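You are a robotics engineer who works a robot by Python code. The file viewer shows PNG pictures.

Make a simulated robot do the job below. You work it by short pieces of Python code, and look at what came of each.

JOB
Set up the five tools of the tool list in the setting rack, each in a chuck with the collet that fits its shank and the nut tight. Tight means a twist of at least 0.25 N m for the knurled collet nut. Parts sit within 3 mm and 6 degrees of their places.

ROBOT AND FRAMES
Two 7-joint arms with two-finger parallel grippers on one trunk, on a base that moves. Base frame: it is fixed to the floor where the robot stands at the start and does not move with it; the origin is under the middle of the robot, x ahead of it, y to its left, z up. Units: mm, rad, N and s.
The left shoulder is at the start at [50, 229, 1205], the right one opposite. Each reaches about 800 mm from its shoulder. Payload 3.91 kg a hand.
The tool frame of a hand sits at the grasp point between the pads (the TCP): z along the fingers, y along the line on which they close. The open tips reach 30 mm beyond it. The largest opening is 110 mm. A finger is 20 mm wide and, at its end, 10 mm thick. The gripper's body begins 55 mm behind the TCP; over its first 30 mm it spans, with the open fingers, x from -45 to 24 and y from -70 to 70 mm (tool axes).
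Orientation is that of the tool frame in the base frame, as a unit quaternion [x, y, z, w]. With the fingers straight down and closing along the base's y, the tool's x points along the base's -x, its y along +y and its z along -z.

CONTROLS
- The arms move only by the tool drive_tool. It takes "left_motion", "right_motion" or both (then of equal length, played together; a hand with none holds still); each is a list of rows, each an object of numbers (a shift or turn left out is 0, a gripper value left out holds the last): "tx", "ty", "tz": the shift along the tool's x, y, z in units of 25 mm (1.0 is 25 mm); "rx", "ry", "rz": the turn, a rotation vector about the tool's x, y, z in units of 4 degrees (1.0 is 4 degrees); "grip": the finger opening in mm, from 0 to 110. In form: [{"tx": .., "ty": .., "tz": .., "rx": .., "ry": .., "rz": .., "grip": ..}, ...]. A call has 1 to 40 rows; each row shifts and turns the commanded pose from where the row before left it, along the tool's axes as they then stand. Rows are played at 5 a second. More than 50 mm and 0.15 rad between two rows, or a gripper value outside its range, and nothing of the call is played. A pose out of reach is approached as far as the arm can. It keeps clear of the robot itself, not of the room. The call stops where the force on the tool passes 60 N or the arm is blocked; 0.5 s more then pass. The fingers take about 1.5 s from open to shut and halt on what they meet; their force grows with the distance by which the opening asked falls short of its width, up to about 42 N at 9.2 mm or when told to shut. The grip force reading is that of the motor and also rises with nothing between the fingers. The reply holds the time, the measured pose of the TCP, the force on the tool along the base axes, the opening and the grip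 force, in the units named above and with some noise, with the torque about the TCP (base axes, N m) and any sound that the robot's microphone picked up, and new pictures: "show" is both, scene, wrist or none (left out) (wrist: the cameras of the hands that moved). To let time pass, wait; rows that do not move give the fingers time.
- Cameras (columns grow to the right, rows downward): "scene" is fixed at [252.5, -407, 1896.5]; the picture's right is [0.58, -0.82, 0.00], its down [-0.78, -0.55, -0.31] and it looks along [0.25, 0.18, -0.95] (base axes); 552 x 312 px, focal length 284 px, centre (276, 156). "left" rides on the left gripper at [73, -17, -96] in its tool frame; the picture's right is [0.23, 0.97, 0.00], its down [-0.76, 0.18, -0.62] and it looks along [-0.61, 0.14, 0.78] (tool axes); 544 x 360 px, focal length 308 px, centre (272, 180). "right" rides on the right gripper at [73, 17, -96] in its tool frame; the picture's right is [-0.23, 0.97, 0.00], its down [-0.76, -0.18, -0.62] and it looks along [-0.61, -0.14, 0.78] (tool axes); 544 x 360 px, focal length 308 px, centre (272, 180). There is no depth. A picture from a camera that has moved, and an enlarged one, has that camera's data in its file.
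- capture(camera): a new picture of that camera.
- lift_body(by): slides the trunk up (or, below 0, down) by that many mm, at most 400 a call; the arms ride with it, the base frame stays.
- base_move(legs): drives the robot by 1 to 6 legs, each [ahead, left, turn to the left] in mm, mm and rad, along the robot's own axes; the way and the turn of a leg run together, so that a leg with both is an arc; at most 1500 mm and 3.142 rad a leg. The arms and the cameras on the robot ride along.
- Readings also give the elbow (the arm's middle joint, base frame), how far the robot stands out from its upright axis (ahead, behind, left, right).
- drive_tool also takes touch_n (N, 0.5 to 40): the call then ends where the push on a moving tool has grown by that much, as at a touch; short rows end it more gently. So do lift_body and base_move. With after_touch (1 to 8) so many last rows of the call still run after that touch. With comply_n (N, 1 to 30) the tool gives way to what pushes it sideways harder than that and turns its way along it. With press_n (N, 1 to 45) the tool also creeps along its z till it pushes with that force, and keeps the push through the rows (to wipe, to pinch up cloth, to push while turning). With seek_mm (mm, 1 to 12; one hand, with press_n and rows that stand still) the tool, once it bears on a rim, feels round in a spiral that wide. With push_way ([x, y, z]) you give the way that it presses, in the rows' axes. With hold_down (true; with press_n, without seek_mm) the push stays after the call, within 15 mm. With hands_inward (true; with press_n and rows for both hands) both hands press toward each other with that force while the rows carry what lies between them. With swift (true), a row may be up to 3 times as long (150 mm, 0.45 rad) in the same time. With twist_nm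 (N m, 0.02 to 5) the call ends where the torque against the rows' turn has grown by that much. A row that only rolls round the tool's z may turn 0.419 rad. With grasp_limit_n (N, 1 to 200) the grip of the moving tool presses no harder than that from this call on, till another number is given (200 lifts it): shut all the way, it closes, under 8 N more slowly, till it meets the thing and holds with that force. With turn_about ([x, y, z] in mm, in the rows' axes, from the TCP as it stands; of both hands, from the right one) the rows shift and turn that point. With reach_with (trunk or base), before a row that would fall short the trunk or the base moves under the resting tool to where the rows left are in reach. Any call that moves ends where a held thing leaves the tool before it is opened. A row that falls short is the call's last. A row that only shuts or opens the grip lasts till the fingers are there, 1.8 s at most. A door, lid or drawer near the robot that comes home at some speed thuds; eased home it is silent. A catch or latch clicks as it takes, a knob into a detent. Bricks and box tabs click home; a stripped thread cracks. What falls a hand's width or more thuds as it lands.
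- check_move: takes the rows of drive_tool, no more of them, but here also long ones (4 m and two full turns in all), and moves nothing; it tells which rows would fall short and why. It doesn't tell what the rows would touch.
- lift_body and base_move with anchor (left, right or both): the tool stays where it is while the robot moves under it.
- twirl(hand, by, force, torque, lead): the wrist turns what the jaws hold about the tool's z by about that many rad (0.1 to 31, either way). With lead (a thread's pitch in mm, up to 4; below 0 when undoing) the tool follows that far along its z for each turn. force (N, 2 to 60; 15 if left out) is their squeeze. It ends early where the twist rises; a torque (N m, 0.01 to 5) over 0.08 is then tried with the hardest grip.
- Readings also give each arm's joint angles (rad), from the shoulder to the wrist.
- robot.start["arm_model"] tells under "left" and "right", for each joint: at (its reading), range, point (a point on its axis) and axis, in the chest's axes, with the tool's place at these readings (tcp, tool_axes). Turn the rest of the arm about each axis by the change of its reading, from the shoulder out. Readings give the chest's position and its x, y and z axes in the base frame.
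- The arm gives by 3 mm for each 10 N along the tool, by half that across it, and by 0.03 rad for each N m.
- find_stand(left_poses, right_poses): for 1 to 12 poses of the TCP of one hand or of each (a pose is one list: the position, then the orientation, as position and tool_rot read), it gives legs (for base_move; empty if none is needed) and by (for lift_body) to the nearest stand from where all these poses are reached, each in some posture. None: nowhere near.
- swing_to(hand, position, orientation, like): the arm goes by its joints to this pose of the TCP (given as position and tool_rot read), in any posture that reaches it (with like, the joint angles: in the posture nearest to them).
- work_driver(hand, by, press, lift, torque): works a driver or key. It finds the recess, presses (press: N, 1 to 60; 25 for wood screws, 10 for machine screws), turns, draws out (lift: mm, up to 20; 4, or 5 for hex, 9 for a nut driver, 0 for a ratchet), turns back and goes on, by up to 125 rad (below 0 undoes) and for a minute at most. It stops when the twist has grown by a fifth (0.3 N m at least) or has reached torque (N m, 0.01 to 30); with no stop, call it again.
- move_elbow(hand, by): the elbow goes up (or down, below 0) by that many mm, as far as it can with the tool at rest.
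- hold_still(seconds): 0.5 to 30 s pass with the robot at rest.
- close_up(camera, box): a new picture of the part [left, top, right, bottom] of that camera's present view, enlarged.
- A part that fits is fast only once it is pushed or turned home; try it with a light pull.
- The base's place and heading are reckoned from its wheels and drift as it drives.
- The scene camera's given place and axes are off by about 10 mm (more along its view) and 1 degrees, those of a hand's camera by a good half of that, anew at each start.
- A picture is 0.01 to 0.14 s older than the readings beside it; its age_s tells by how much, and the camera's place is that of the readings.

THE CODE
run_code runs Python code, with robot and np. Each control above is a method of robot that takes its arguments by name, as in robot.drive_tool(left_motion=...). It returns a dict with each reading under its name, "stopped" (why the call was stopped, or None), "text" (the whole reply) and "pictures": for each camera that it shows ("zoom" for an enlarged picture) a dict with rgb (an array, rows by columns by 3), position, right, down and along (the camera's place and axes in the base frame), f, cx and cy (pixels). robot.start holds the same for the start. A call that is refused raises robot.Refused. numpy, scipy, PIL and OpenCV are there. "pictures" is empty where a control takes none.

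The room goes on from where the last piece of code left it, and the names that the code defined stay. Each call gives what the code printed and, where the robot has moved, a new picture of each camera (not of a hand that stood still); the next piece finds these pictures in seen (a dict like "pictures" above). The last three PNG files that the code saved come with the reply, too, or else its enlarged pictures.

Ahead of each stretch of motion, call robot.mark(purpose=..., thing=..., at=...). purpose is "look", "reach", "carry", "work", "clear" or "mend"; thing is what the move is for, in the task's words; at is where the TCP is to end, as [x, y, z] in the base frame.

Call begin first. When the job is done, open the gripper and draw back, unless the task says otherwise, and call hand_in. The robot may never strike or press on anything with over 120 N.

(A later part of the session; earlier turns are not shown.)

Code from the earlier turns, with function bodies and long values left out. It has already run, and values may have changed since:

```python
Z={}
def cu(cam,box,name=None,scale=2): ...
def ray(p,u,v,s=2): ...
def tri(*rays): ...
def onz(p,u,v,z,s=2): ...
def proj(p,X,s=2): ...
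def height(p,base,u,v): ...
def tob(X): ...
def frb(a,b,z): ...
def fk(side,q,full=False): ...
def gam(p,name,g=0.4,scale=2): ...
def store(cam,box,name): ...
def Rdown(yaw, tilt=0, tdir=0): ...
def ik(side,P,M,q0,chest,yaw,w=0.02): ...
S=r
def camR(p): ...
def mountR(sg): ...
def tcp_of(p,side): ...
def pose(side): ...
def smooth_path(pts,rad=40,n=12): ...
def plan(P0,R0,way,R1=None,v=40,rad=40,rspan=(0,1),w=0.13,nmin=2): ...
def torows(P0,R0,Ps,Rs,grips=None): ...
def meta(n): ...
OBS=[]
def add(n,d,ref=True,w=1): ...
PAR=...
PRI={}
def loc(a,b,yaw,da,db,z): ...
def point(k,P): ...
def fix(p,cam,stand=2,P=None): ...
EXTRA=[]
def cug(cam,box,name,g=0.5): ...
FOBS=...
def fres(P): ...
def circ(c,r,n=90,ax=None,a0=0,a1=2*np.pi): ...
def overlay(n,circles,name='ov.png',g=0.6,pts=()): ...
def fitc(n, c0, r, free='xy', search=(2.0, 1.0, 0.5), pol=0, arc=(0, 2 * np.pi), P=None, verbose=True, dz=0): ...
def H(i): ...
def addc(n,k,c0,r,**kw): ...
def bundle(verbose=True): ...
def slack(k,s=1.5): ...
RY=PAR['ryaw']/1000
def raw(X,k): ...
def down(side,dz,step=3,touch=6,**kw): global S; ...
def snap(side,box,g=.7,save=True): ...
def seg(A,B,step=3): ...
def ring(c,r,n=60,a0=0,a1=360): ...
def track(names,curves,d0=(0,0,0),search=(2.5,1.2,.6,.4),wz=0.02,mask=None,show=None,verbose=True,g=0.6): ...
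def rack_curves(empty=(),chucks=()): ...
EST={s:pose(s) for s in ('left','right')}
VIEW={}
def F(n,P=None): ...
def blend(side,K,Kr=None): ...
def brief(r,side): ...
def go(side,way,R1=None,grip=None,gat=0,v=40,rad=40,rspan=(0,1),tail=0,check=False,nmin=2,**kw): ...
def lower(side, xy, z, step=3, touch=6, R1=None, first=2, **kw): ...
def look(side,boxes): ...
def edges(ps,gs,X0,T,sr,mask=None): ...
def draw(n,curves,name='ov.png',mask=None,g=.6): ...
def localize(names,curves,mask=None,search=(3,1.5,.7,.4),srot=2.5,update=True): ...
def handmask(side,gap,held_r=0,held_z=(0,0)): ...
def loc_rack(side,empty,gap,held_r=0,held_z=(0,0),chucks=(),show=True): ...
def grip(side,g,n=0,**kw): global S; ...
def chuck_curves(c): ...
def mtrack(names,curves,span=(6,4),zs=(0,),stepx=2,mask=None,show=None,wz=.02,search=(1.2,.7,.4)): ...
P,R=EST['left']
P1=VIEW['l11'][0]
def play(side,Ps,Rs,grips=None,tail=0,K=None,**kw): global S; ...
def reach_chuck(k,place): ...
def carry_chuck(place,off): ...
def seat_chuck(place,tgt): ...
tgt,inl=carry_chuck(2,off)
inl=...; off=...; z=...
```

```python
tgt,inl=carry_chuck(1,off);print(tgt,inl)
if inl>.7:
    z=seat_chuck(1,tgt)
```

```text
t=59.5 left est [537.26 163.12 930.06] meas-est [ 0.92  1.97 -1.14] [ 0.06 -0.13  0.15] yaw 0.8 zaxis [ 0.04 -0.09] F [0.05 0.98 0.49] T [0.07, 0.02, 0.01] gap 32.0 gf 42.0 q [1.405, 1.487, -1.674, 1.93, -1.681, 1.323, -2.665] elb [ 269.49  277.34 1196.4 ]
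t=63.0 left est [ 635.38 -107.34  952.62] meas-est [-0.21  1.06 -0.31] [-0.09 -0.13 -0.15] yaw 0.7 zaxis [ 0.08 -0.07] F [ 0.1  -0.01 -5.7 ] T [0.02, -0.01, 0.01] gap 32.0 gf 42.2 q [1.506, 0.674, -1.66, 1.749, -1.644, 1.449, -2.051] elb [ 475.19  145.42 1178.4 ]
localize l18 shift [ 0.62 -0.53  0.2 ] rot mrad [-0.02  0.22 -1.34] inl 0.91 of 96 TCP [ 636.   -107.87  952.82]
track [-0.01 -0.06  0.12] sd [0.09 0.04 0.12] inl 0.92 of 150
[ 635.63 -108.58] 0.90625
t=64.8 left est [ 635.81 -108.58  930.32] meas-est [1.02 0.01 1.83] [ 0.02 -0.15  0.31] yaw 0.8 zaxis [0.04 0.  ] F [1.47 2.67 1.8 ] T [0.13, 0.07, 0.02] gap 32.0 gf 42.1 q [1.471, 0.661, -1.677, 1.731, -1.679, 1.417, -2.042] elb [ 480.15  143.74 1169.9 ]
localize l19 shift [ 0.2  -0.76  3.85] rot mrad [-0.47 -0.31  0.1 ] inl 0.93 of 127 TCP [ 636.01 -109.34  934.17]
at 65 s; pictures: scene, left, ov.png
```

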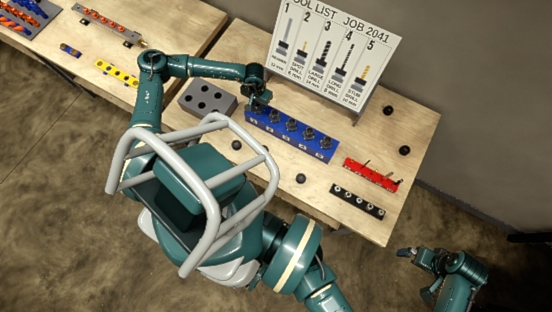

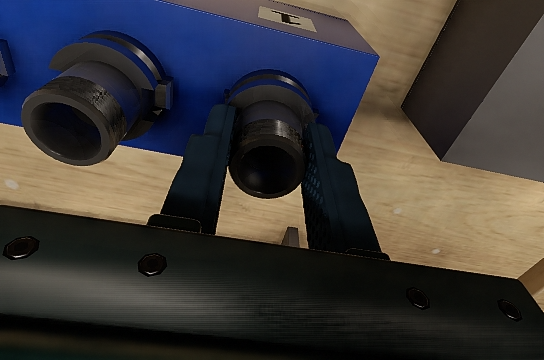

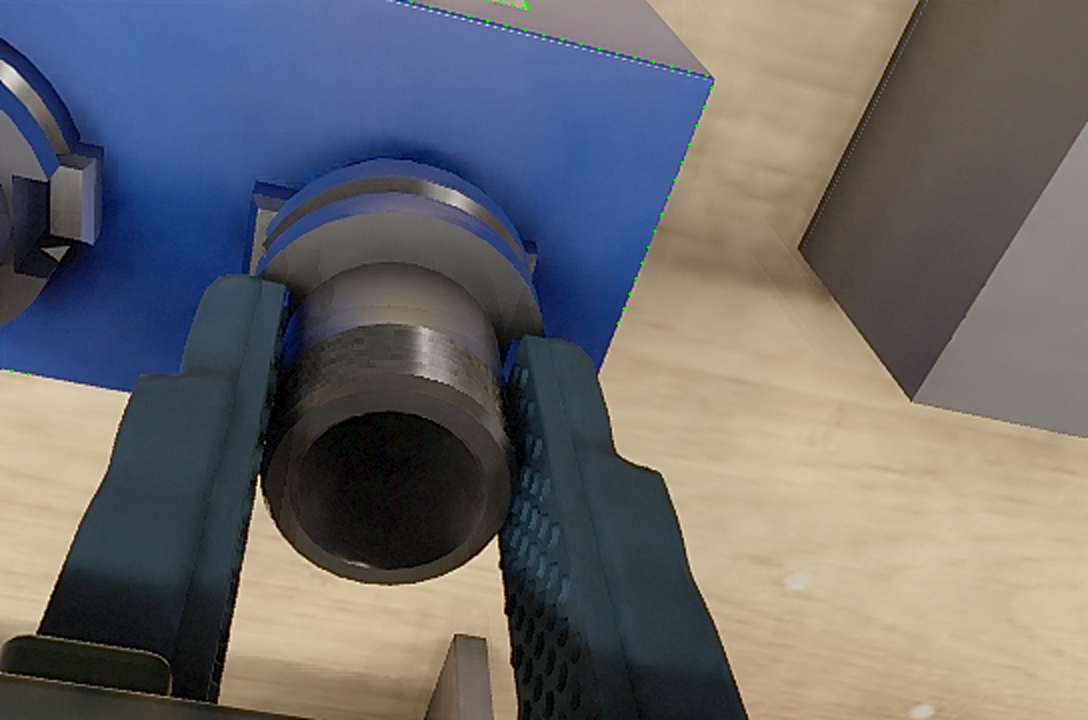

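```python
zt=PAR['zt'];print(zt)
C=F('s_collets');T=F('s_tools')
b=onz(C,815,572,zt);print('tray h',height(C,b,828,566))
for i,(u,v) in enumerate([(274,169),(408,241),(544,314),(680,388),(819,464)]):
    X=onz(C,u,v,840);c,r,inl=fitc('s_collets',X,[5,7,4,6,3][i],'xyr',search=(1,.5))
b=onz(T,808,541,zt);print('red h',height(T,b,851,521))
for (u,v),(u2,v2) in zip([(280,159),(410,227),(541,296),(673,366),(806,437)],[(313,122),(515,130),(602,248),(796,288),(912,380)]):
    b=onz(T,u,v,zt+32);print(tob(b),height(T,b,u2,v2))
for n,pn,(u,v) in (('n1','s_nuts',(230,143)),('n2','s_nuts',(514,197)),('n3','s_nuts',(909,495)),('n4','s_nuts2',(417,123)),('n5','s_nuts2',(564,482))): print(n,tob(onz(F(pn),u,v,zt+26)))
X,e=tri(ray(F('l_nuts'),831,355),ray(F('s_nuts'),230,143));print(tob(X),e)
cug('right',[100,125,220,205],'r20_f1');cug('right',[350,70,470,150],'r20_f2')
gam(Z['r1_col'],'g1.png',.6)
```

```text
801.3476725788084
tray h (np.float64(812.9897329067904), array([0.38, 0.38]))
s_collets circle [ 521.82 -531.25  840.  ] r 5.43 inl 0.99
s_collets circle [ 522.55 -576.54  840.  ] r 7.36 inl 0.94
s_collets circle [ 523.21 -621.78  840.  ] r 4.33 inl 1.00
s_collets circle [ 523.63 -666.92  840.  ] r 6.42 inl 1.00
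s_collets circle [ 524.21 -712.23  840.  ] r 3.36 inl 0.96
red h (np.float64(834.3742626190386), array([0.05, 0.05]))
[ 643.16 -530.07  833.35] (np.float64(872.6924975815513), array([0.08, 0.08]))
[ 643.73 -575.32  833.35] (np.float64(936.6506703503101), array([0.18, 0.18]))
[ 644.17 -620.45  833.35] (np.float64(889.4358410170396), array([0.23, 0.23]))
[ 644.46 -665.47  833.35] (np.float64(929.7618844128801), array([0.05, 0.05]))
[ 644.61 -710.36  833.35] (np.float64(910.211023471156), array([0.14, 0.14]))
n1 [481.99 -93.34 827.35]
n2 [ 519.   -200.33  827.35]
n3 [ 492.46 -389.73  827.35]
n4 [ 947.1  -570.91  827.35]
n5 [ 812.82 -700.93  827.35]
[481.8  -93.6  828.31] [0.06 0.06]
at 65 s; pictures: r20_f1.png, r20_f2.png, g1.png
```

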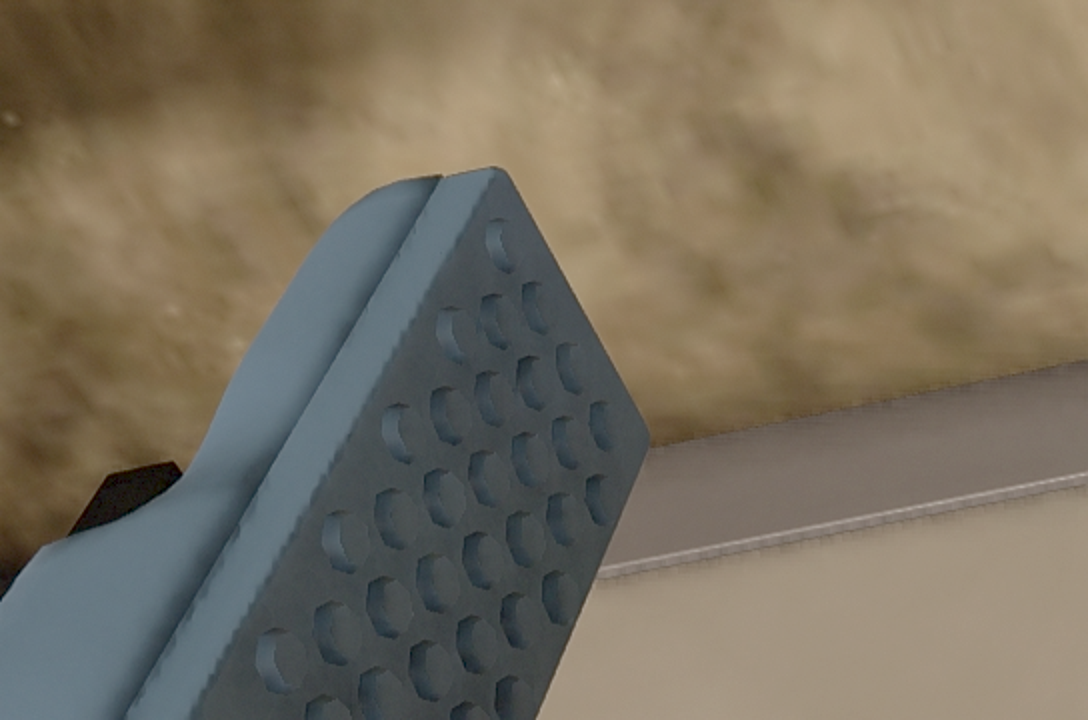

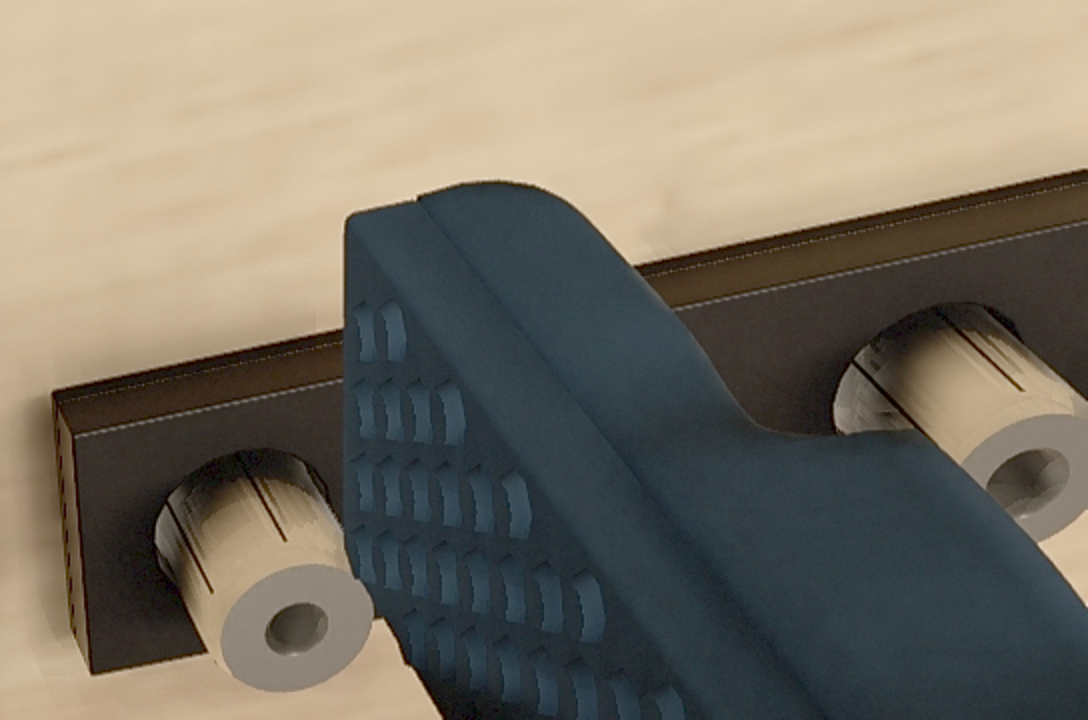

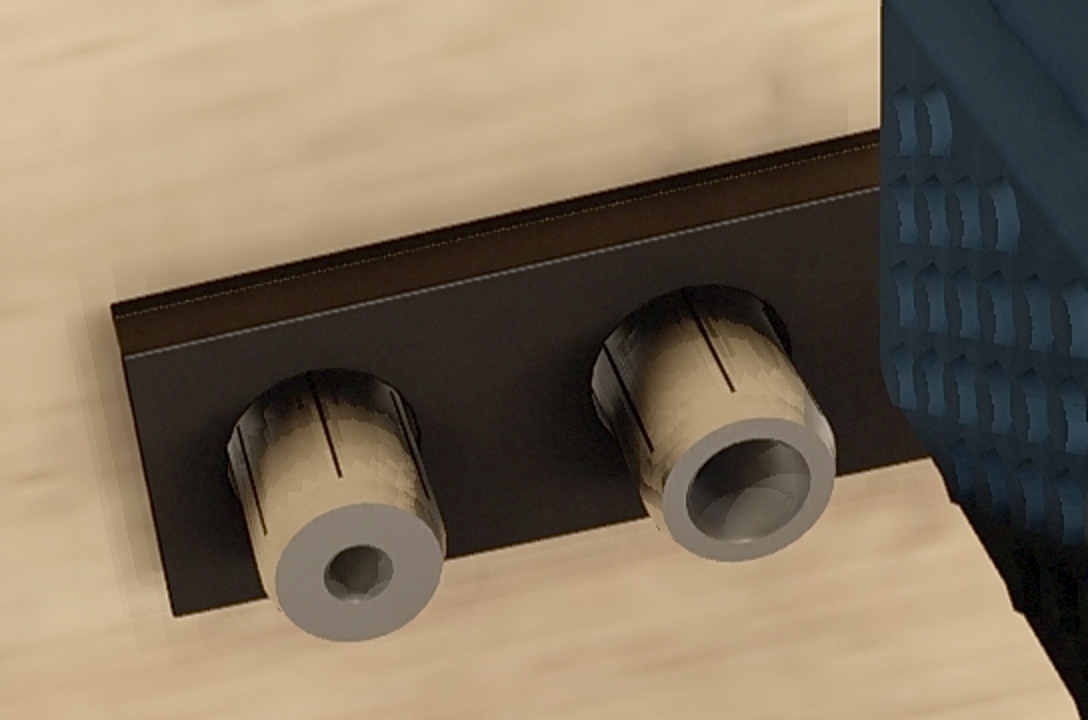

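```python
def go2(L,Rr_):
    global S
    pl={}
    for side,a in (('left',L),('right',Rr_)):
        P0,R0=EST[side];pl[side]=plan(P0,R0,[frb(*w) for w in a['way']],a.get('R1'),a.get('v',40),a.get('rad',30),a.get('rspan',(0,1)))
    n=max(len(p[0]) for p in pl.values());rows={}
    for side,a in (('left',L),('right',Rr_)):
        P0,R0=EST[side];d0=a.get('delay',0)
        pl[side]=plan(P0,R0,[frb(*w) for w in a['way']],a.get('R1'),a.get('v',40),a.get('rad',30),a.get('rspan',(0,1)),nmin=(n if a.get('stretch',False) else 2))
        Ps,Rs,u=pl[side]
        rows[side]=[{}]*d0+torows(P0,R0,Ps,Rs,[a['grip'] if (a.get('grip') is not None and x>=a.get('gat',0)) else None for x in u])
    n=max(len(r) for r in rows.values())+1
    S=robot.drive_tool(**{s+'_motion':r+[{}]*(n-len(r)) for s,r in rows.items()})
    for side in pl:
        Pm,Rm=pose(side)
        if S['stopped'] or np.linalg.norm(Pm-pl[side][0][-1])>6: EST[side]=(Pm,Rm)
        else: EST[side]=(pl[side][0][-1],pl[side][1][-1]);blend(side,.55,.4)
        brief(S,side)
COL={10:(521.8,-531.3),14:(522.5,-576.5),8:(523.2,-621.8),12:(523.6,-666.9),6:(524.2,-712.2)}
EST['right']=pose('right')
pb=tob(EST['left'][0])
robot.mark(purpose='clear',thing='chuck',at=list(frb(485,20,1000)))
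grip('left',60)
R90=Rdown(RY+np.pi/2)
robot.mark(purpose='reach',thing='12 mm collet',at=list(frb(*COL[12],915)))
go2(dict(way=[(pb[0],pb[1],1000),(485,20,1000)],R1=Rdown(RY),stretch=True),dict(way=[(*COL[12],1010),(*COL[12],915)],R1=R90,grip=44,rad=60,rspan=(0,.8)))
ns=look('right',[[170,0,370,132],[130,60,430,258]])
for n in ns: gam(Z[n],n+'.png',.7)
```

```text
t=66.5 left est [ 636.01 -109.34  934.17] meas-est [ 0.99  0.69 -1.95] [-0.01 -0.05  0.26] yaw 0.8 zaxis [ 0.05 -0.03] F [ 0.05  0.17 -0.91] T [0.02, 0.02, 0.01] gap 59.6 gf 0.1 q [1.471, 0.661, -1.677, 1.73, -1.676, 1.417, -2.044] elb [ 480.15  143.74 1169.9 ]
t=70.3 left est [484.92  19.78 997.71] meas-est [-0.06 -0.18 -1.87] [-0.08 -0.1   0.1 ] yaw 0.8 zaxis [ 0.06 -0.06] F [-0.14  0.62 -0.2 ] T [0.01, 0.0, -0.02] gap 59.6 gf 0.0 q [1.545, 1.347, -1.593, 2.372, -1.611, 1.538, -2.1] elb [ 312.91  269.3  1194.5 ]
t=70.3 right est [ 523.62 -667.06  915.35] meas-est [ 0.02 -0.13  0.29] [0.16 0.03 0.09] yaw 90.8 zaxis [-0.01  0.11] F [-0.38  0.24  0.5 ] T [0.03, -0.01, -0.03] gap 44.4 gf 0.1 q [0.794, 1.489, -1.07, 2.012, 1.403, -1.346, -1.061] elb [ 258.35 -796.82 1175.  ]
at 70 s; pictures: scene, right, left, r20_a.png, r20_b.png
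```

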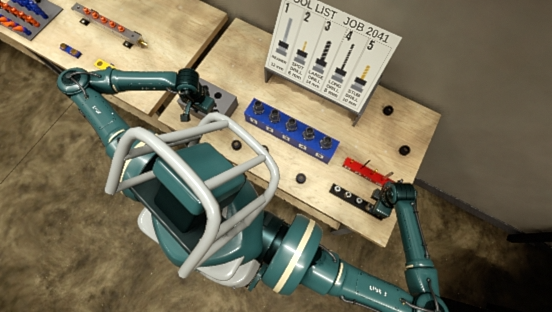

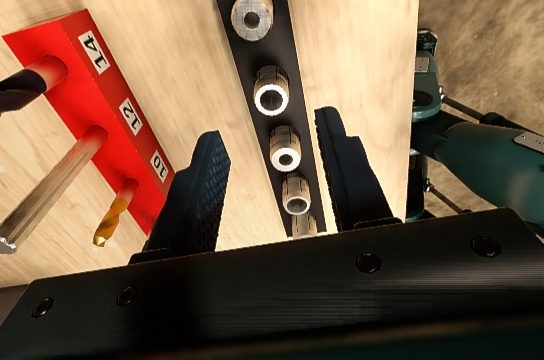

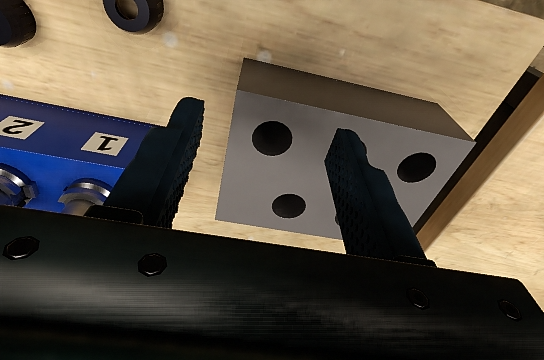

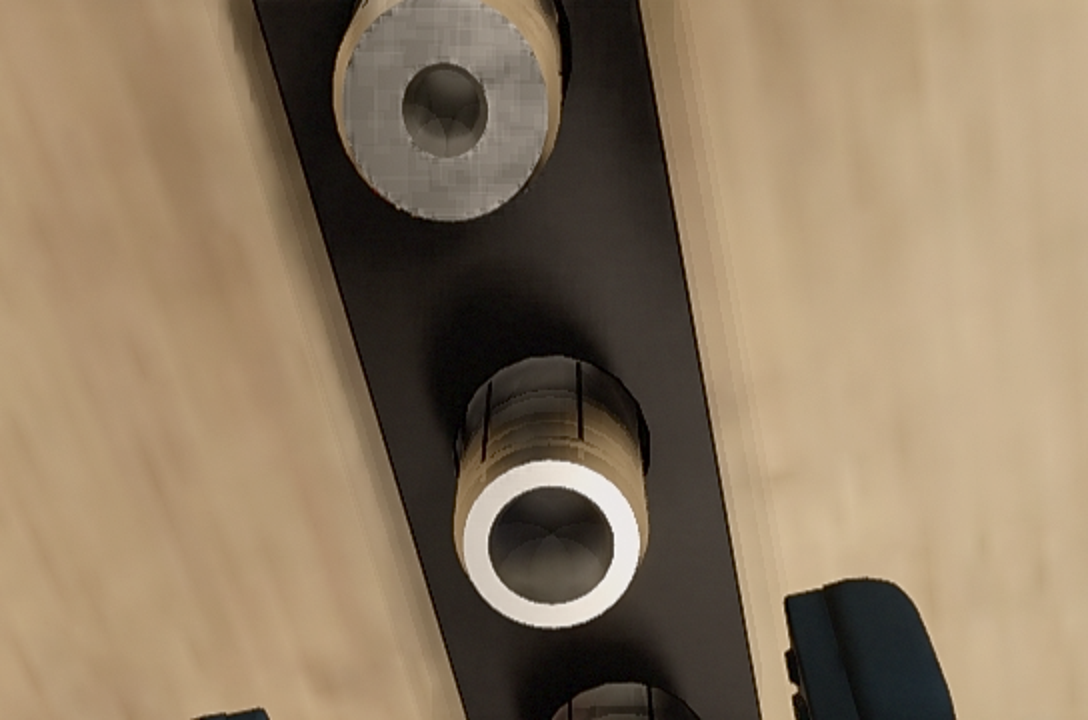

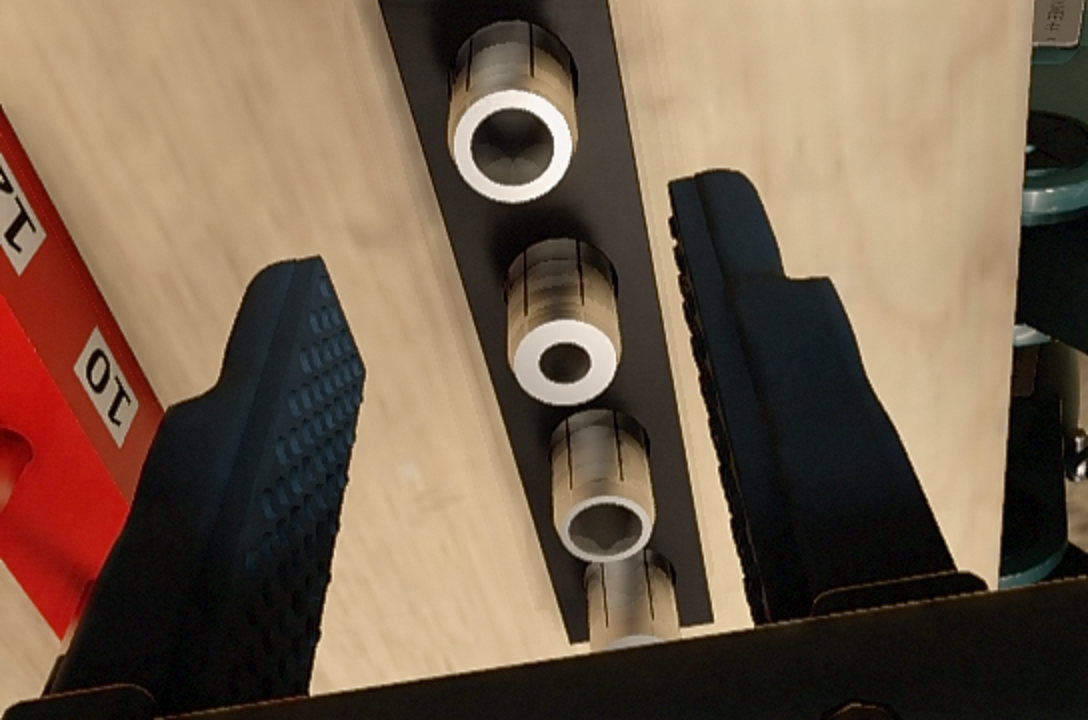

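```python
Z['r2_f1']=Z.pop('r20_f1');Z['r2_f2']=Z.pop('r20_f2')
cug('right',[0,15,200,150],'r20_c',.7);cug('right',[0,120,210,260],'r20_d',.7);gam(Z['r1_tools'],'g1.png',.7)
```

```text
at 70 s; pictures: r20_c.png, r20_d.png, g1.png
```

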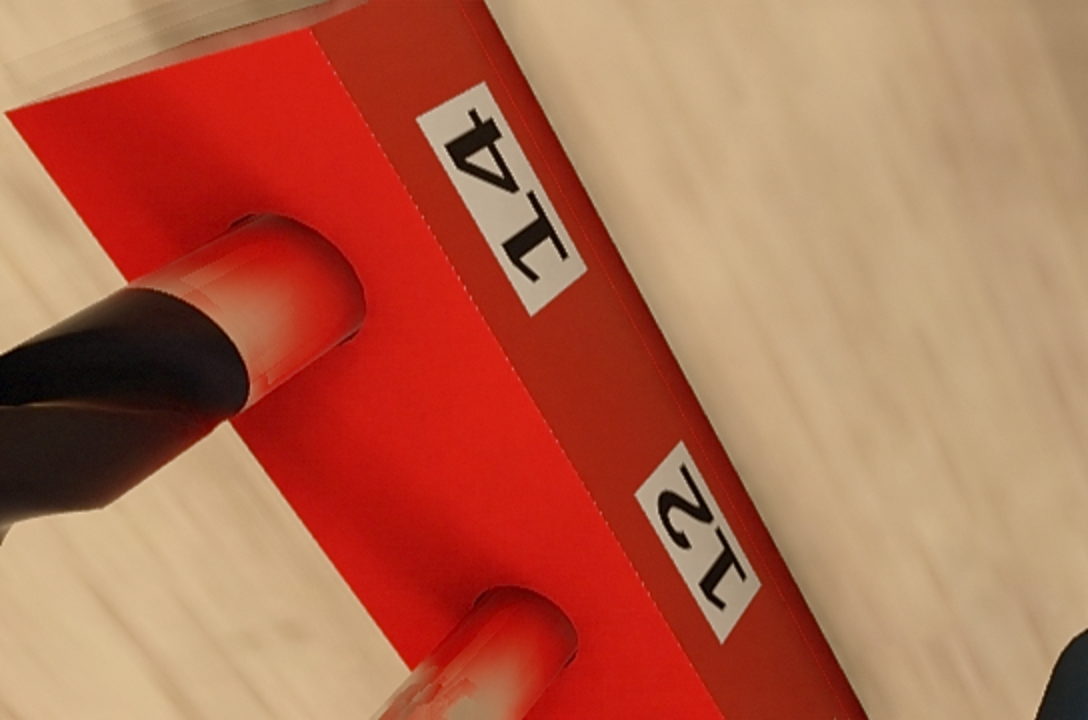

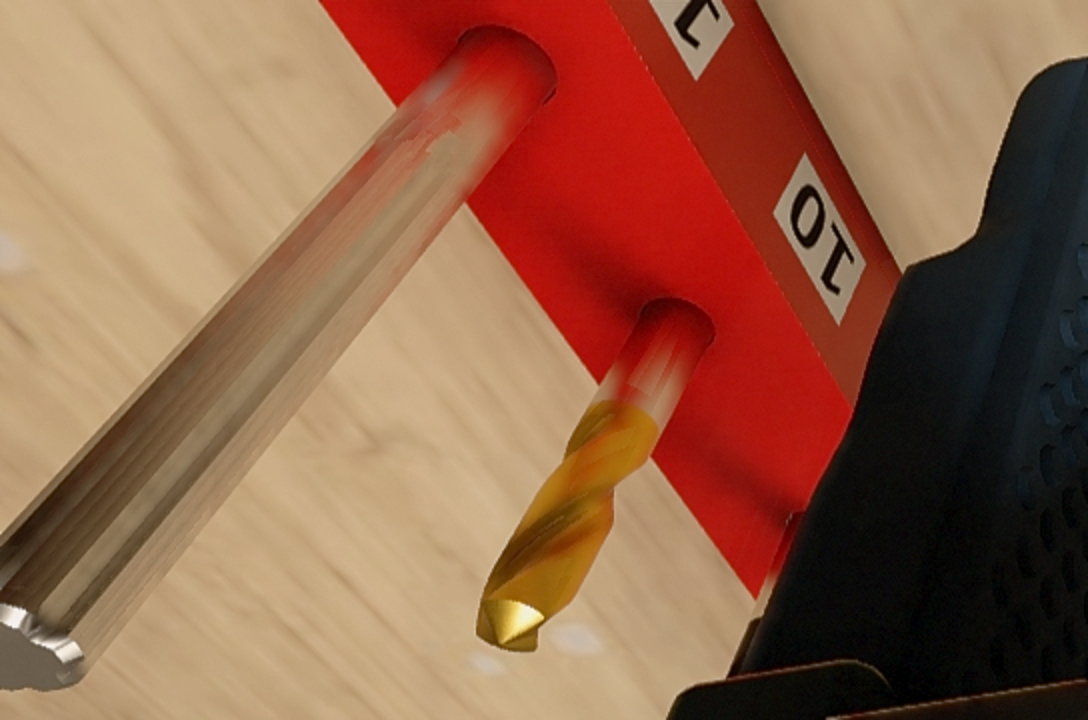

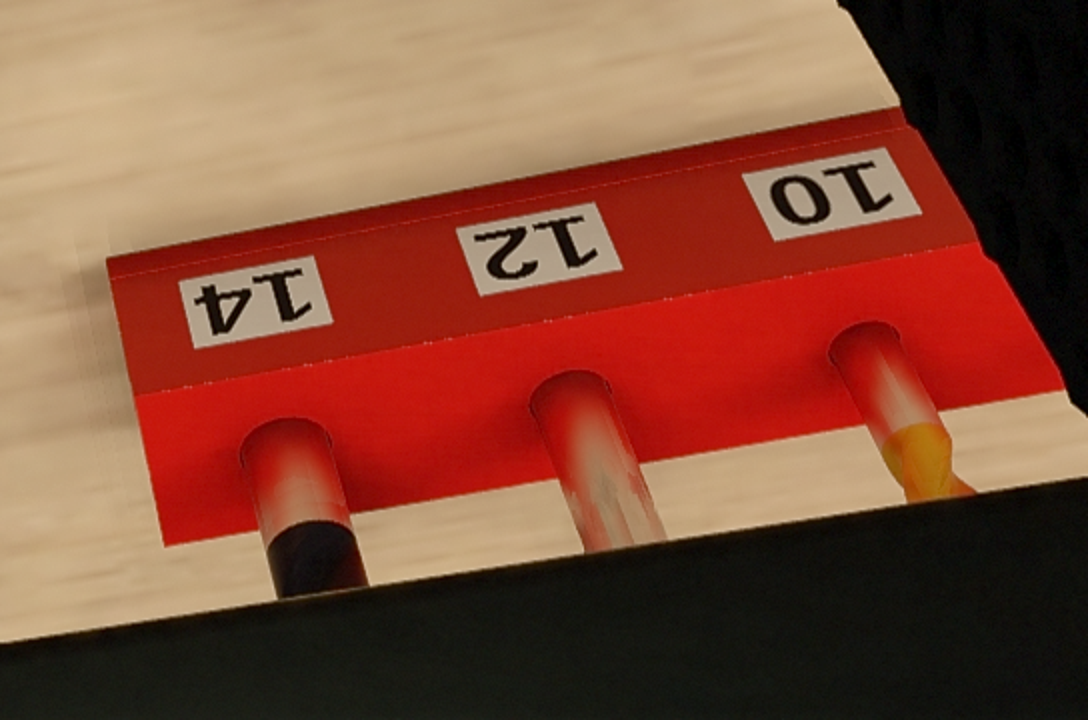

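```python
PAR.update(da=644,db=-620.4,dyaw=12,dw=20,dl=112.5,dh=33,mw=12,mz0=10,mz1=26,ya=523,yb=-621.8,yyaw=12,yw=20,yl=112.5,yh=12,kz=840,kp=45)
for i in range(1,6): PAR['K%da'%i]=0;PAR['K%db'%i]=0;PRI['K%da'%i]=.4;PRI['K%db'%i]=.4
_point=point
def point(k,P):
    dk=lambda da,db,z: loc(P['da'],P['db'],P['dyaw'],da,db,P['zt']+z)
    yk=lambda da,db,z: loc(P['ya'],P['yb'],P['yyaw'],da,db,z)
    if k[0]=='D': return dk(P['dw']*(-1 if k[2]=='f' else 1),P['dl']*(1 if k[3]=='l' else -1),P['dh']*(k[1]=='T'))
    if k[0]=='G': return dk(0,(3-int(k[1]))*P['kp'],P['dh'])
    if k[0]=='M': return dk(-P['dw']-.3,(3-int(k[1]))*P['kp']+P['mw']*(1 if k[3]=='L' else -1),P['mz1'] if k[2]=='T' else P['mz0'])
    if k[0]=='Y': return yk(P['yw']*(-1 if k[2]=='f' else 1),P['yl']*(1 if k[3]=='l' else -1),P['zt']+P['yh']*(k[1]=='T'))
    if k[0]=='K': return yk(P[k+'a'],(3-int(k[1]))*P['kp']+P[k+'b'],P['kz'])
    return _point(k,P)
EST20=VIEW.pop('r20')
add('r20_c',dict(DTbr=(5,111),DTfr=(311,29),M5TR=(416,119),M5BR=(485,81),M5BL=(588,269),M5TL=(532,316),M4TR=(635,493),M4BR=(683,440),M4BL=(762,585),M4TL=(722,644)))
add('r20_d',dict(M3TR=(773,212),M3BR=(805,153),M3BL=(865,263),M3TL=(839,325)))
add('r1_tools',dict(DBfr=(106,257),DTfr=(136,395),DTbr=(164,547),M5BR=(179,281),M5BL=(314,256),M5TL=(333,323),M5TR=(194,349),M4BR=(456,228),M4BL=(595,202),M4TL=(623,269),M4TR=(480,296),M3BR=(742,174),M3BL=(885,148),M3TL=(922,214),M3TR=(774,241)))
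add('s_tools',dict(DTbl=(238,83),DBfl=(169,204),DBfr=(808,541),DTfr=(851,521),DTbr=(894,425),DTfl=(190,175)),w=.7)
add('s_collets',dict(YTbl=(220,101),YBfl=(160,214),YTbr=(876,455),YBfr=(815,572),K1=(274,169),K2=(408,241),K3=(544,314),K4=(680,388),K5=(819,464)),w=.8)
add('r1_col',dict(YBfr=(111,304),YTfr=(125,357),YTbr=(174,617),K5=(358,573),K4=(748,489)))
add('r2_f2',dict(YBfr=(52,392),YTfr=(75,436),YTbr=(92,675),K5=(297,628),K3=(1028,483)))
add('r20_a',dict(K5=(445,110),K4=(551,545)))
add('r20_b',dict(K3=(564,362),K2=(605,529),YTbl=(570,644)))
FOBS+=[('r2_f1',110,-1,1,497,165),('r2_f1',110,-1,-1,651,442),('r2_f2',110,1,1,346,216),('r20_b',44.4,-1,1,319,255),('r20_b',44.4,-1,-1,367,376),('r20_b',44.4,1,1,668,183)]
slack('r20',1.2);slack('r2',1.2);slack('r1',1.2)
EXTRA[:]=[fres,lambda P:[(P['kp']-45)/.1,(P['dyaw']-P['ryaw'])/2,(P['yyaw']-P['ryaw'])/2]]
old=dict(PAR)
bundle();print(np.array(fres(PAR)))
print({k:round(PAR[k]-old[k],2) for k in old if abs(PAR[k]-old[k])>.3})
```

```text
rms 0.6189281648568555
ra 638.77±0.75, rb -258.42±0.65, ryaw 10.71±1.40, zt 800.58±1.03, rh 79.18±0.35, rw 39.71±0.15, rl 194.64±0.24, pitch 74.99±0.08, lw 15.04±0.06, lz0 34.23±0.35, lz1 64.13±0.35, ba 574.93±0.98, bb 100.63±0.83, byaw 11.85±1.67, bh 75.15±0.37, bw 69.58±0.17, bl 99.47±0.20, zc 927.85±1.03, CAa 540.72±0.91, CAb 35.44±0.76, CBa 540.06±0.98, CBb 100.24±0.84, CCa 539.45±1.06, CCb 165.03±0.99, CDa 610.25±1.01, CDb 69.10±0.83, CEa 609.72±1.20, CEb 134.14±0.98, leftt0 -1.55±0.42, leftr0 -1.48±1.41, leftt1 1.92±0.21, leftr1 -1.14±1.31, leftt2 -0.96±0.83, leftr2 7.18±1.13, rightt0 1.97±0.41, rightr0 -0.62±1.55, rightt1 1.43±0.30, rightr1 0.85±1.71, rightt2 -3.98±0.75, rightr2 -0.21±1.25, scenet0 -2.83±3.57, scener0 1.01±3.21, scenet1 -0.46±3.02, scener1 5.02±2.58, scenet2 11.75±1.91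, scener2 -9.87±1.34, o00 2.84±0.89, o01 0.94±0.91, o02 -1.28±1.02, o10 0.59±1.50, o11 -1.45±1.50, o12 -1.24±1.36, fw 9.65±0.10, fd 0.91±0.22, fz 30.09±0.50, vl20 -0.48±0.70, vl21 1.70±0.66, vl22 0.70±0.46, vl30 -0.38±0.83, vl31 0.36±0.74, vl32 0.58±0.40, vl40 1.04±1.15, vl41 -0.06±0.75, vl42 0.70±1.38, vl50 0.45±0.66, vl51 -0.73±0.67, vl52 -0.67±0.63, vl60 0.18±0.74, vl61 -0.55±0.72, vl62 -0.79±0.80, da 642.06±0.80, db -619.16±0.69, dyaw 10.05±1.61, dw 17.92±0.13, dl 111.81±0.19, dh 33.35±0.39, mw 11.03±0.05, mz0 9.33±0.35, mz1 25.51±0.35, ya 522.20±0.75, yb -620.52±0.67, yyaw 10.24±1.70, yw 19.54±0.12, yl 111.68±0.24, yh 13.25±0.35, kz 840.79±1.03, kp 44.99±0.07, K1a -0.02±0.34, K1b 0.08±0.34, K2a 0.05±0.26, K2b 0.10±0.29, K3a 0.10±0.21, K3b -0.01±0.24, K4a 0.01±0.20, K4b 0.01±0.20, K5a 0.07±0.20, K5b 0.02±0.20, vr200 -0.58±0.73, vr201 0.02±0.73, vr202 1.34±0.67, vr20 0.05±0.86, vr21 -0.27±0.80, vr22 0.01±0.83, vr10 0.01±1.19, vr11 -0.03±1.19, vr12 0.30±0.78
  bad ('s_rack', 'RTfr') [2.15 3.42]
  bad ('l6_a', 'RTbr') [0.27 6.04]
[ 0.18 -0.12  0.51 -0.33 -0.12 -0.09 -0.16  0.3  -0.41 -0.49 -0.07  2.29  0.92 -0.75 -0.55 -0.    0.56  0.41 -0.81 -0.97  0.19  0.78  0.25  0.12 -0.68 -1.31
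  0.09 -0.41]
{'ryaw': np.float64(-2.35), 'zt': np.float64(-0.77), 'ba': np.float64(1.0), 'bb': np.float64(0.46), 'byaw': np.float64(-2.1), 'zc': np.float64(-0.72), 'CAa': np.float64(0.86), 'CAb': np.float64(0.44), 'CBa': np.float64(1.0), 'CBb': np.float64(0.5), 'CCa': np.float64(1.15), 'CCb': np.float64(0.55), 'CDa': np.float64(0.97), 'CDb': np.float64(0.32), 'CEa': np.float64(1.13), 'CEb': np.float64(0.39), 'leftr1': np.float64(-1.24), 'leftt2': np.float64(0.45), 'leftr2': np.float64(1.8), 'rightt0': np.float64(1.97), 'rightr0': np.float64(-0.62), 'rightt1': np.float64(1.43), 'rightr1': np.float64(0.85), 'rightt2': np.float64(-3.98), 'scenet0': np.float64(0.37), 'scener0': np.float64(2.1), 'scenet1': np.float64(-3.1), 'scener1': np.float64(-2.56), 'scenet2': np.float64(-2.51), 'scener2': np.float64(1.95), 'o00': np.float64(0.37), 'o01': np.float64(0.76), 'o10': np.float64(0.59), 'o11': np.float64(-1.45), 'o12': np.float64(-1.24), 'vl21': np.float64(0.36), 'vl30': np.float64(0.67), 'vl31': np.float64(0.39), 'vl40': np.float64(0.32), 'vl41': np.float64(0.32), 'vl50': np.float64(-0.34), 'vl61': np.float64(-0.55), 'vl62': np.float64(-0.79), 'da': np.float64(-1.94), 'db': np.float64(1.24), 'dyaw': np.float64(-1.95), 'dw': np.float64(-2.08), 'dl': np.float64(-0.69), 'dh': np.float64(0.35), 'mw': np.float64(-0.97), 'mz0': np.float64(-0.67), 'mz1': np.float64(-0.49), 'ya': np.float64(-0.8), 'yb': np.float64(1.28), 'yyaw': np.float64(-1.76), 'yw': np.float64(-0.46), 'yl': np.float64(-0.82), 'yh': np.float64(1.25), 'kz': np.float64(0.79), 'vr200': np.float64(-0.58), 'vr202': np.float64(1.34)}
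at 70 s; pictures: none, as the robot has not moved
```

```python
OBS[:]=[o for o in OBS if not (o[0]=='l6_a') and not (o[0]=='s_rack' and o[1]=='RTfr')]
RY=PAR['ryaw']/1000;R90=Rdown(RY+np.pi/2)
def axdist(n,c,u,v):
    o,d=ray(F(n),u,v);nrm=np.cross(d,[0,0,1.]);nrm/=np.linalg.norm(nrm)
    t=((c-o)[:2]@d[:2])/(d[:2]@d[:2]);return round(abs((c-o)@nrm),2),round((o+t*d)[2]-c[2],1)
K=lambda i:point('K%d'%i,PAR)
for n,i,r in (('r20_a',4,6.4),('r20_a',4,9),('r20_a',5,3.4),('r20_b',3,4.4),('r20_b',2,7.4)): fitc(n,K(i),r,'xyr',search=(.8,.4))
print('K4',[axdist('r1_col',K(4),u,v) for u,v in [(643,497),(836,458),(622,445),(606,415),(795,365),(815,410),(590,385)]])
print('K5',[axdist('r1_col',K(5),u,v) for u,v in [(262,580),(447,548),(248,530),(232,475),(433,485),(418,430),(226,455)]])
print('K3',[axdist('r20_b',K(3),u,v) for u,v in [(507,345),(622,345),(507,300),(617,290)]])
G=lambda i:point('G%d'%i,PAR)
print('G5',[axdist('r20_c',G(5),u,v) for u,v in [(132,283),(200,248),(246,408),(320,358)]])
print('G4',[axdist('r20_d',G(4),u,v) for u,v in [(400,105),(468,202),(0,548),(85,675)]])
print('G3',[axdist('r20_d',G(3),u,v) for u,v in [(600,385),(662,428)]])
for n,(u,v),i in (('r20_d',(516,638),3),('r20_d',(25,662),4)): print(axdist(n,G(i),u,v))
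cug('right',[245,110,325,175],'r20_e',.7)
cug('right',[255,160,335,215],'r20_f',.7)
gam(Z['r1_col0'],'g1.png',.7)
```

```text
r20_a circle [ 523.11 -665.82  840.79] r 6.88 inl 1.00
r20_a circle [ 523.11 -665.82  840.79] r 9.73 inl 1.00
r20_a circle [ 523.63 -710.62  840.79] r 4.01 inl 0.96
r20_b circle [ 522.57 -620.92  840.79] r 4.69 inl 0.99
r20_b circle [ 522.05 -575.96  840.79] r 7.71 inl 0.99
K4 [(np.float64(10.92), np.float64(-7.1)), (np.float64(9.91), np.float64(2.5)), (np.float64(10.69), np.float64(-18.8)), (np.float64(10.96), np.float64(-26.2)), (np.float64(10.87), np.float64(-17.8)), (np.float64(10.41), np.float64(-7.8)), (np.float64(11.24), np.float64(-33.8))]
K5 [(np.float64(11.02), np.float64(-3.6)), (np.float64(10.42), np.float64(1.3)), (np.float64(11.14), np.float64(-14.8)), (np.float64(11.36), np.float64(-27.7)), (np.float64(11.28), np.float64(-12.0)), (np.float64(11.76), np.float64(-24.5)), (np.float64(11.46), np.float64(-32.6))]
K3 [(np.float64(11.01), np.float64(-5.7)), (np.float64(11.33), np.float64(-2.9)), (np.float64(11.07), np.float64(-22.2)), (np.float64(11.84), np.float64(-22.9))]
G5 [(np.float64(6.95), np.float64(19.3)), (np.float64(6.76), np.float64(8.2)), (np.float64(6.9), np.float64(20.3)), (np.float64(7.08), np.float64(6.4))]
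G4 [(np.float64(6.12), np.float64(17.1)), (np.float64(6.21), np.float64(24.6)), (np.float64(5.46), np.float64(88.8)), (np.float64(5.77), np.float64(95.9))]
G3 [(np.float64(5.1), np.float64(17.0)), (np.float64(4.67), np.float64(19.7))]
(np.float64(1.13), np.float64(58.7))
(np.float64(1.62), np.float64(96.8))
at 70 s; pictures: r20_e.png, r20_f.png, g1.png
```

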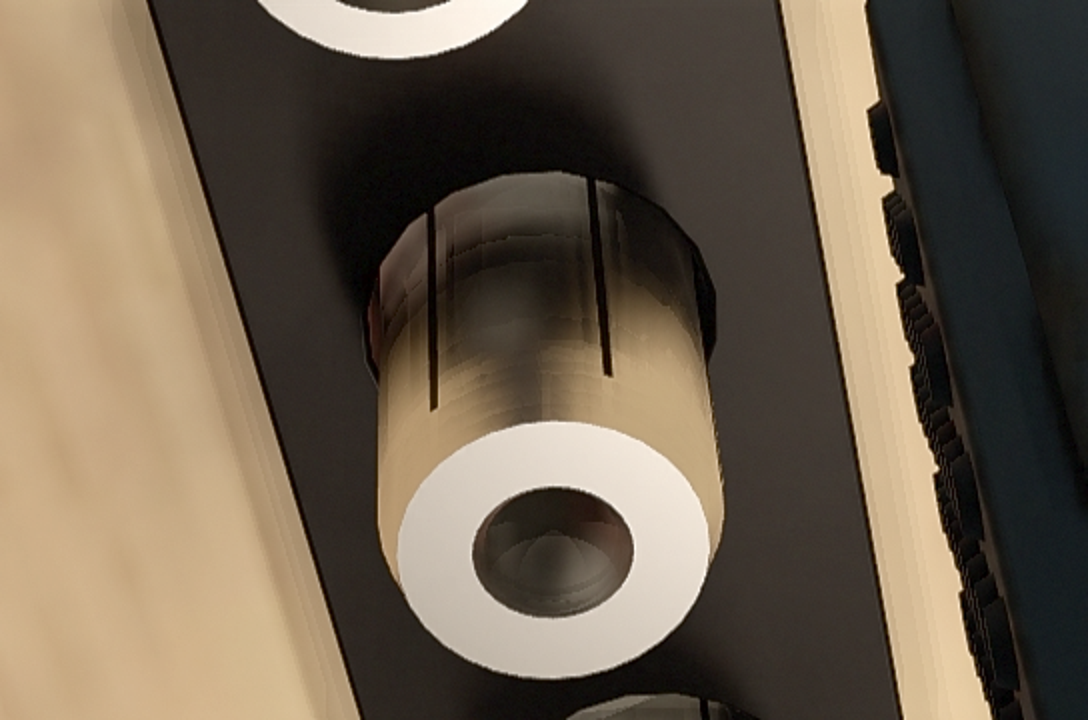

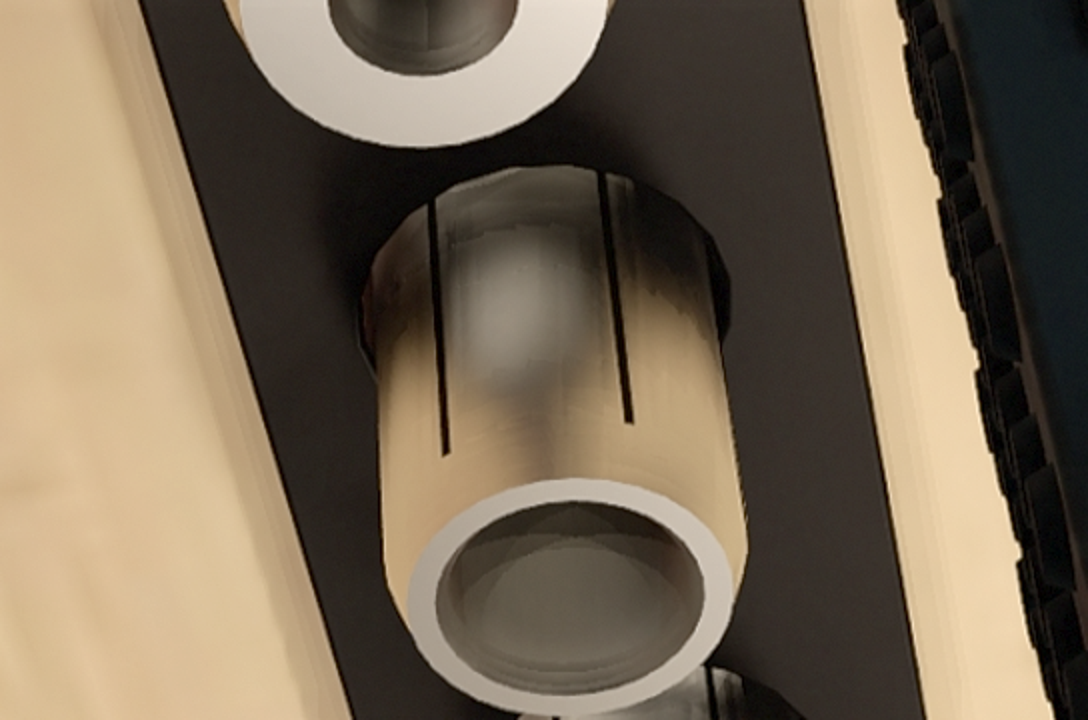

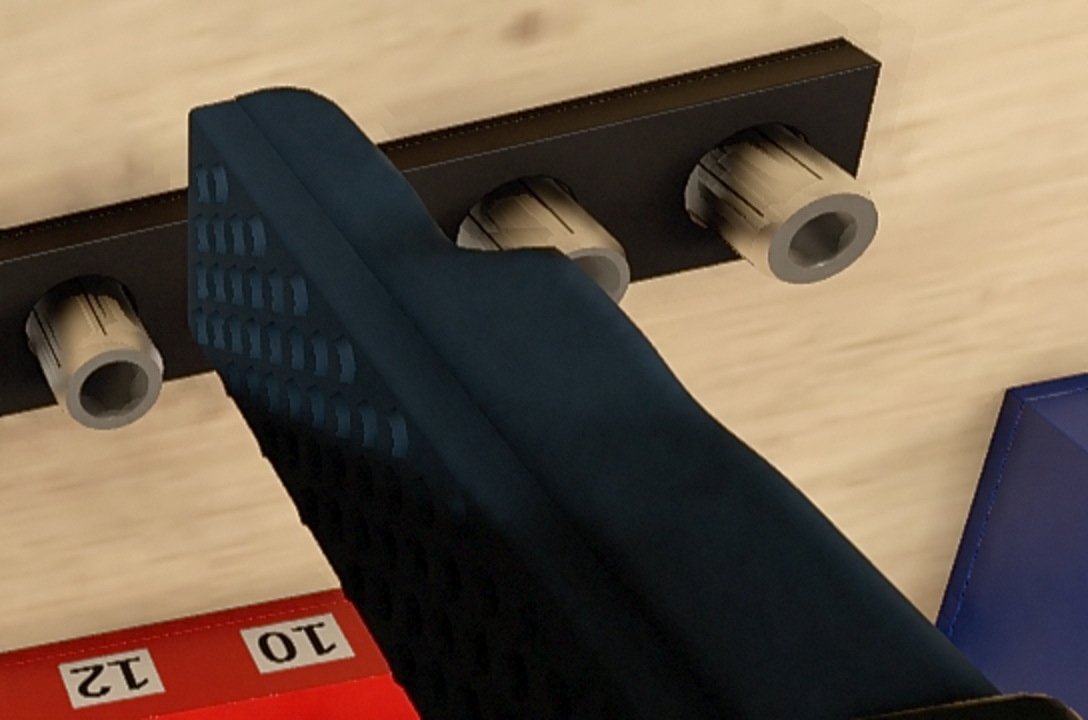

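```python
cA=point('CA',PAR);p=F('l4_a');cA,_,_=fitc('l4_a',cA,12.15,'xy')
for u,v in [(520,391),(505,470)]:
  for r in (11.3,11.6):
    o,d=ray(p,u,v);t=np.roots([d[:2]@d[:2],2*(o-cA)[:2]@d[:2],(o-cA)[:2]@(o-cA)[:2]-r*r]).max();print(r,(o+t*d)[2]-cA[2])
Pm,Rm=pose('right');EST['right']=(Pm+frb(*[PAR['vr20%d'%i] for i in range(3)]),Rm)
k=tob(K(4));print(k,tob(EST['right'][0]))
robot.mark(purpose='reach',thing='12 mm collet',at=list(frb(k[0],k[1],k[2]+18)))
go('right',[(k[0],k[1],885),(k[0],k[1],k[2]+18)],R90,grip=36,v=20,tail=1)
BOR={6:4.0,8:4.7,10:5.8,12:6.85,14:7.7}
def collet_curves(c,s): return [ring(c,9.72),ring(c,BOR[s],40)]
ns=look('right',[[190,70,370,190]])
d,inl=mtrack(ns,collet_curves(K(4),12),span=(2,2),show='grasp.png',wz=.3);print(tob(K(4)+d-EST['right'][0]))
```

```text
l4_a circle [539.53  35.54 927.85] r 12.15 inl 0.43
11.3 -14.359918849662563
11.6 -14.770314816517498
11.3 -1.784276746254477
11.6 -2.1493172175250947
[ 522.67 -665.5   840.79] [ 523.06 -667.17  916.97]
t=71.8 right est [ 522.77 -665.44  858.4 ] meas-est [ 0.57  0.35 -2.21] [-0.3   0.11 -0.17] yaw 90.6 zaxis [-0.03 -0.07] F [ 0.28 -0.23 -0.3 ] T [-0.01, -0.04, 0.01] gap 36.4 gf 0.1 q [0.703, 1.412, -1.131, 1.939, 1.288, -1.236, -1.031] elb [ 275.61 -788.75 1151.7 ]
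track [ 0.32 -0.74  2.48] sd [0.04 0.17 0.25] inl 0.99 of 100
[  0.22  -0.8  -15.13]
at 72 s; pictures: scene, right, grasp.png
```

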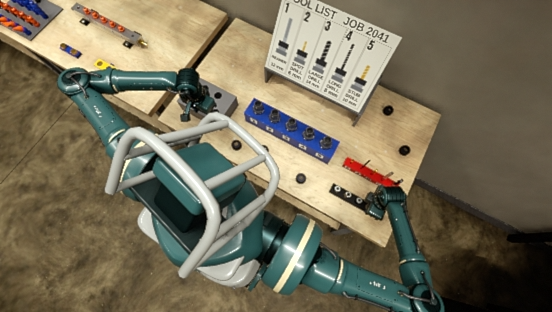

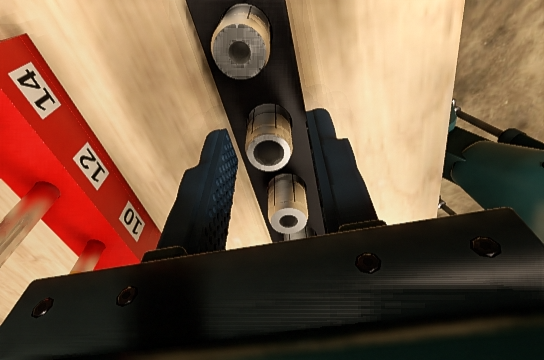

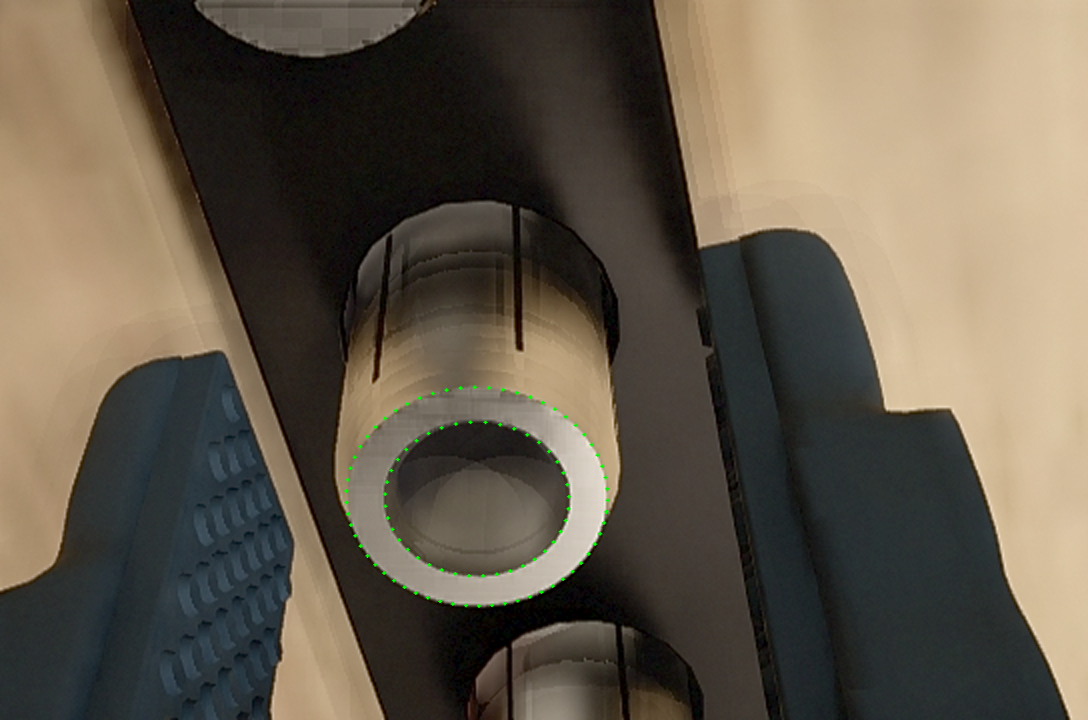

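```python
def tray_curves(present):
    pt=lambda k:point(k,PAR)
    cs=[seg(pt('YTbl'),pt('YTbr')),seg(pt('YTfl'),pt('YTfr'))]
    for i in present: cs+=collet_curves(K(i),[10,14,8,12,6][i-1])
    return cs
store('right',[150,0,400,165],ns[0][:-1]+'b');store('right',[0,20,210,240],ns[0][:-1]+'c')
def red_curves():
    pt=lambda k:point(k,PAR);cs=[seg(pt('DTbl'),pt('DTbr')),seg(pt('DBfl'),pt('DBfr'))]
    for i in range(1,6):
        for a,b in (('TL','TR'),('BL','BR'),('TL','BL'),('TR','BR')): cs.append(seg(pt('M%d'%i+a),pt('M%d'%i+b),2))
    return cs
k_=ns[0][:-1]
localize([k_+'a',k_+'b',k_+'c'],tray_curves((3,4,5))+red_curves(),handmask('right',36))
offK=tob(K(4)-EST['right'][0]);print(offK)
grip('right',0)
pb=tob(EST['right'][0]);h=H(1)
robot.mark(purpose='carry',thing='12 mm collet',at=list(frb(h[0],h[1],970)))
go('right',[(pb[0],pb[1],1010),(h[0],h[1]-offK[1],1010),(h[0],h[1]-offK[1],996)],R90,v=42,rad=[70,12],tail=1)
ns=look('right',[[180,60,380,192],[120,0,420,198],[100,100,440,280]])
for n in ns[:2]: gam(Z[n],n+'.png',.7)
```

```text
localize r21 shift [-0.57 -0.19 -1.01] rot mrad [-4.25 -0.74 -2.66] inl 0.96 of 805 TCP [ 522.2  -665.63  857.4 ]
[  0.47   0.13 -16.6 ]
t=72.6 right est [ 522.2  -665.63  857.4 ] meas-est [ 0.48  1.75 -0.57] [-0.1   0.21  0.05] yaw 90.4 zaxis [-0.02 -0.32] F [ 0.07 -0.1  -0.02] T [0.0, -0.01, -0.05] gap 20.8 gf 41.7 q [0.705, 1.408, -1.131, 1.937, 1.288, -1.237, -1.031] elb [ 275.22 -792.73 1151.2 ]
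t=77.2 right est [ 638.08 -108.03  996.71] meas-est [0.75 0.45 0.58] [ 0.13 -0.01  0.17] yaw 90.7 zaxis [0.02 0.08] F [-0.19 -0.89 -0.7 ] T [0.0, 0.0, 0.01] gap 20.8 gf 42.0 q [1.422, -0.291, -1.403, 0.935, 1.332, -1.651, -0.38] elb [ 515.63 -382.46 1169.4 ]
at 77 s; pictures: scene, right, r22_a.png, r22_b.png
```

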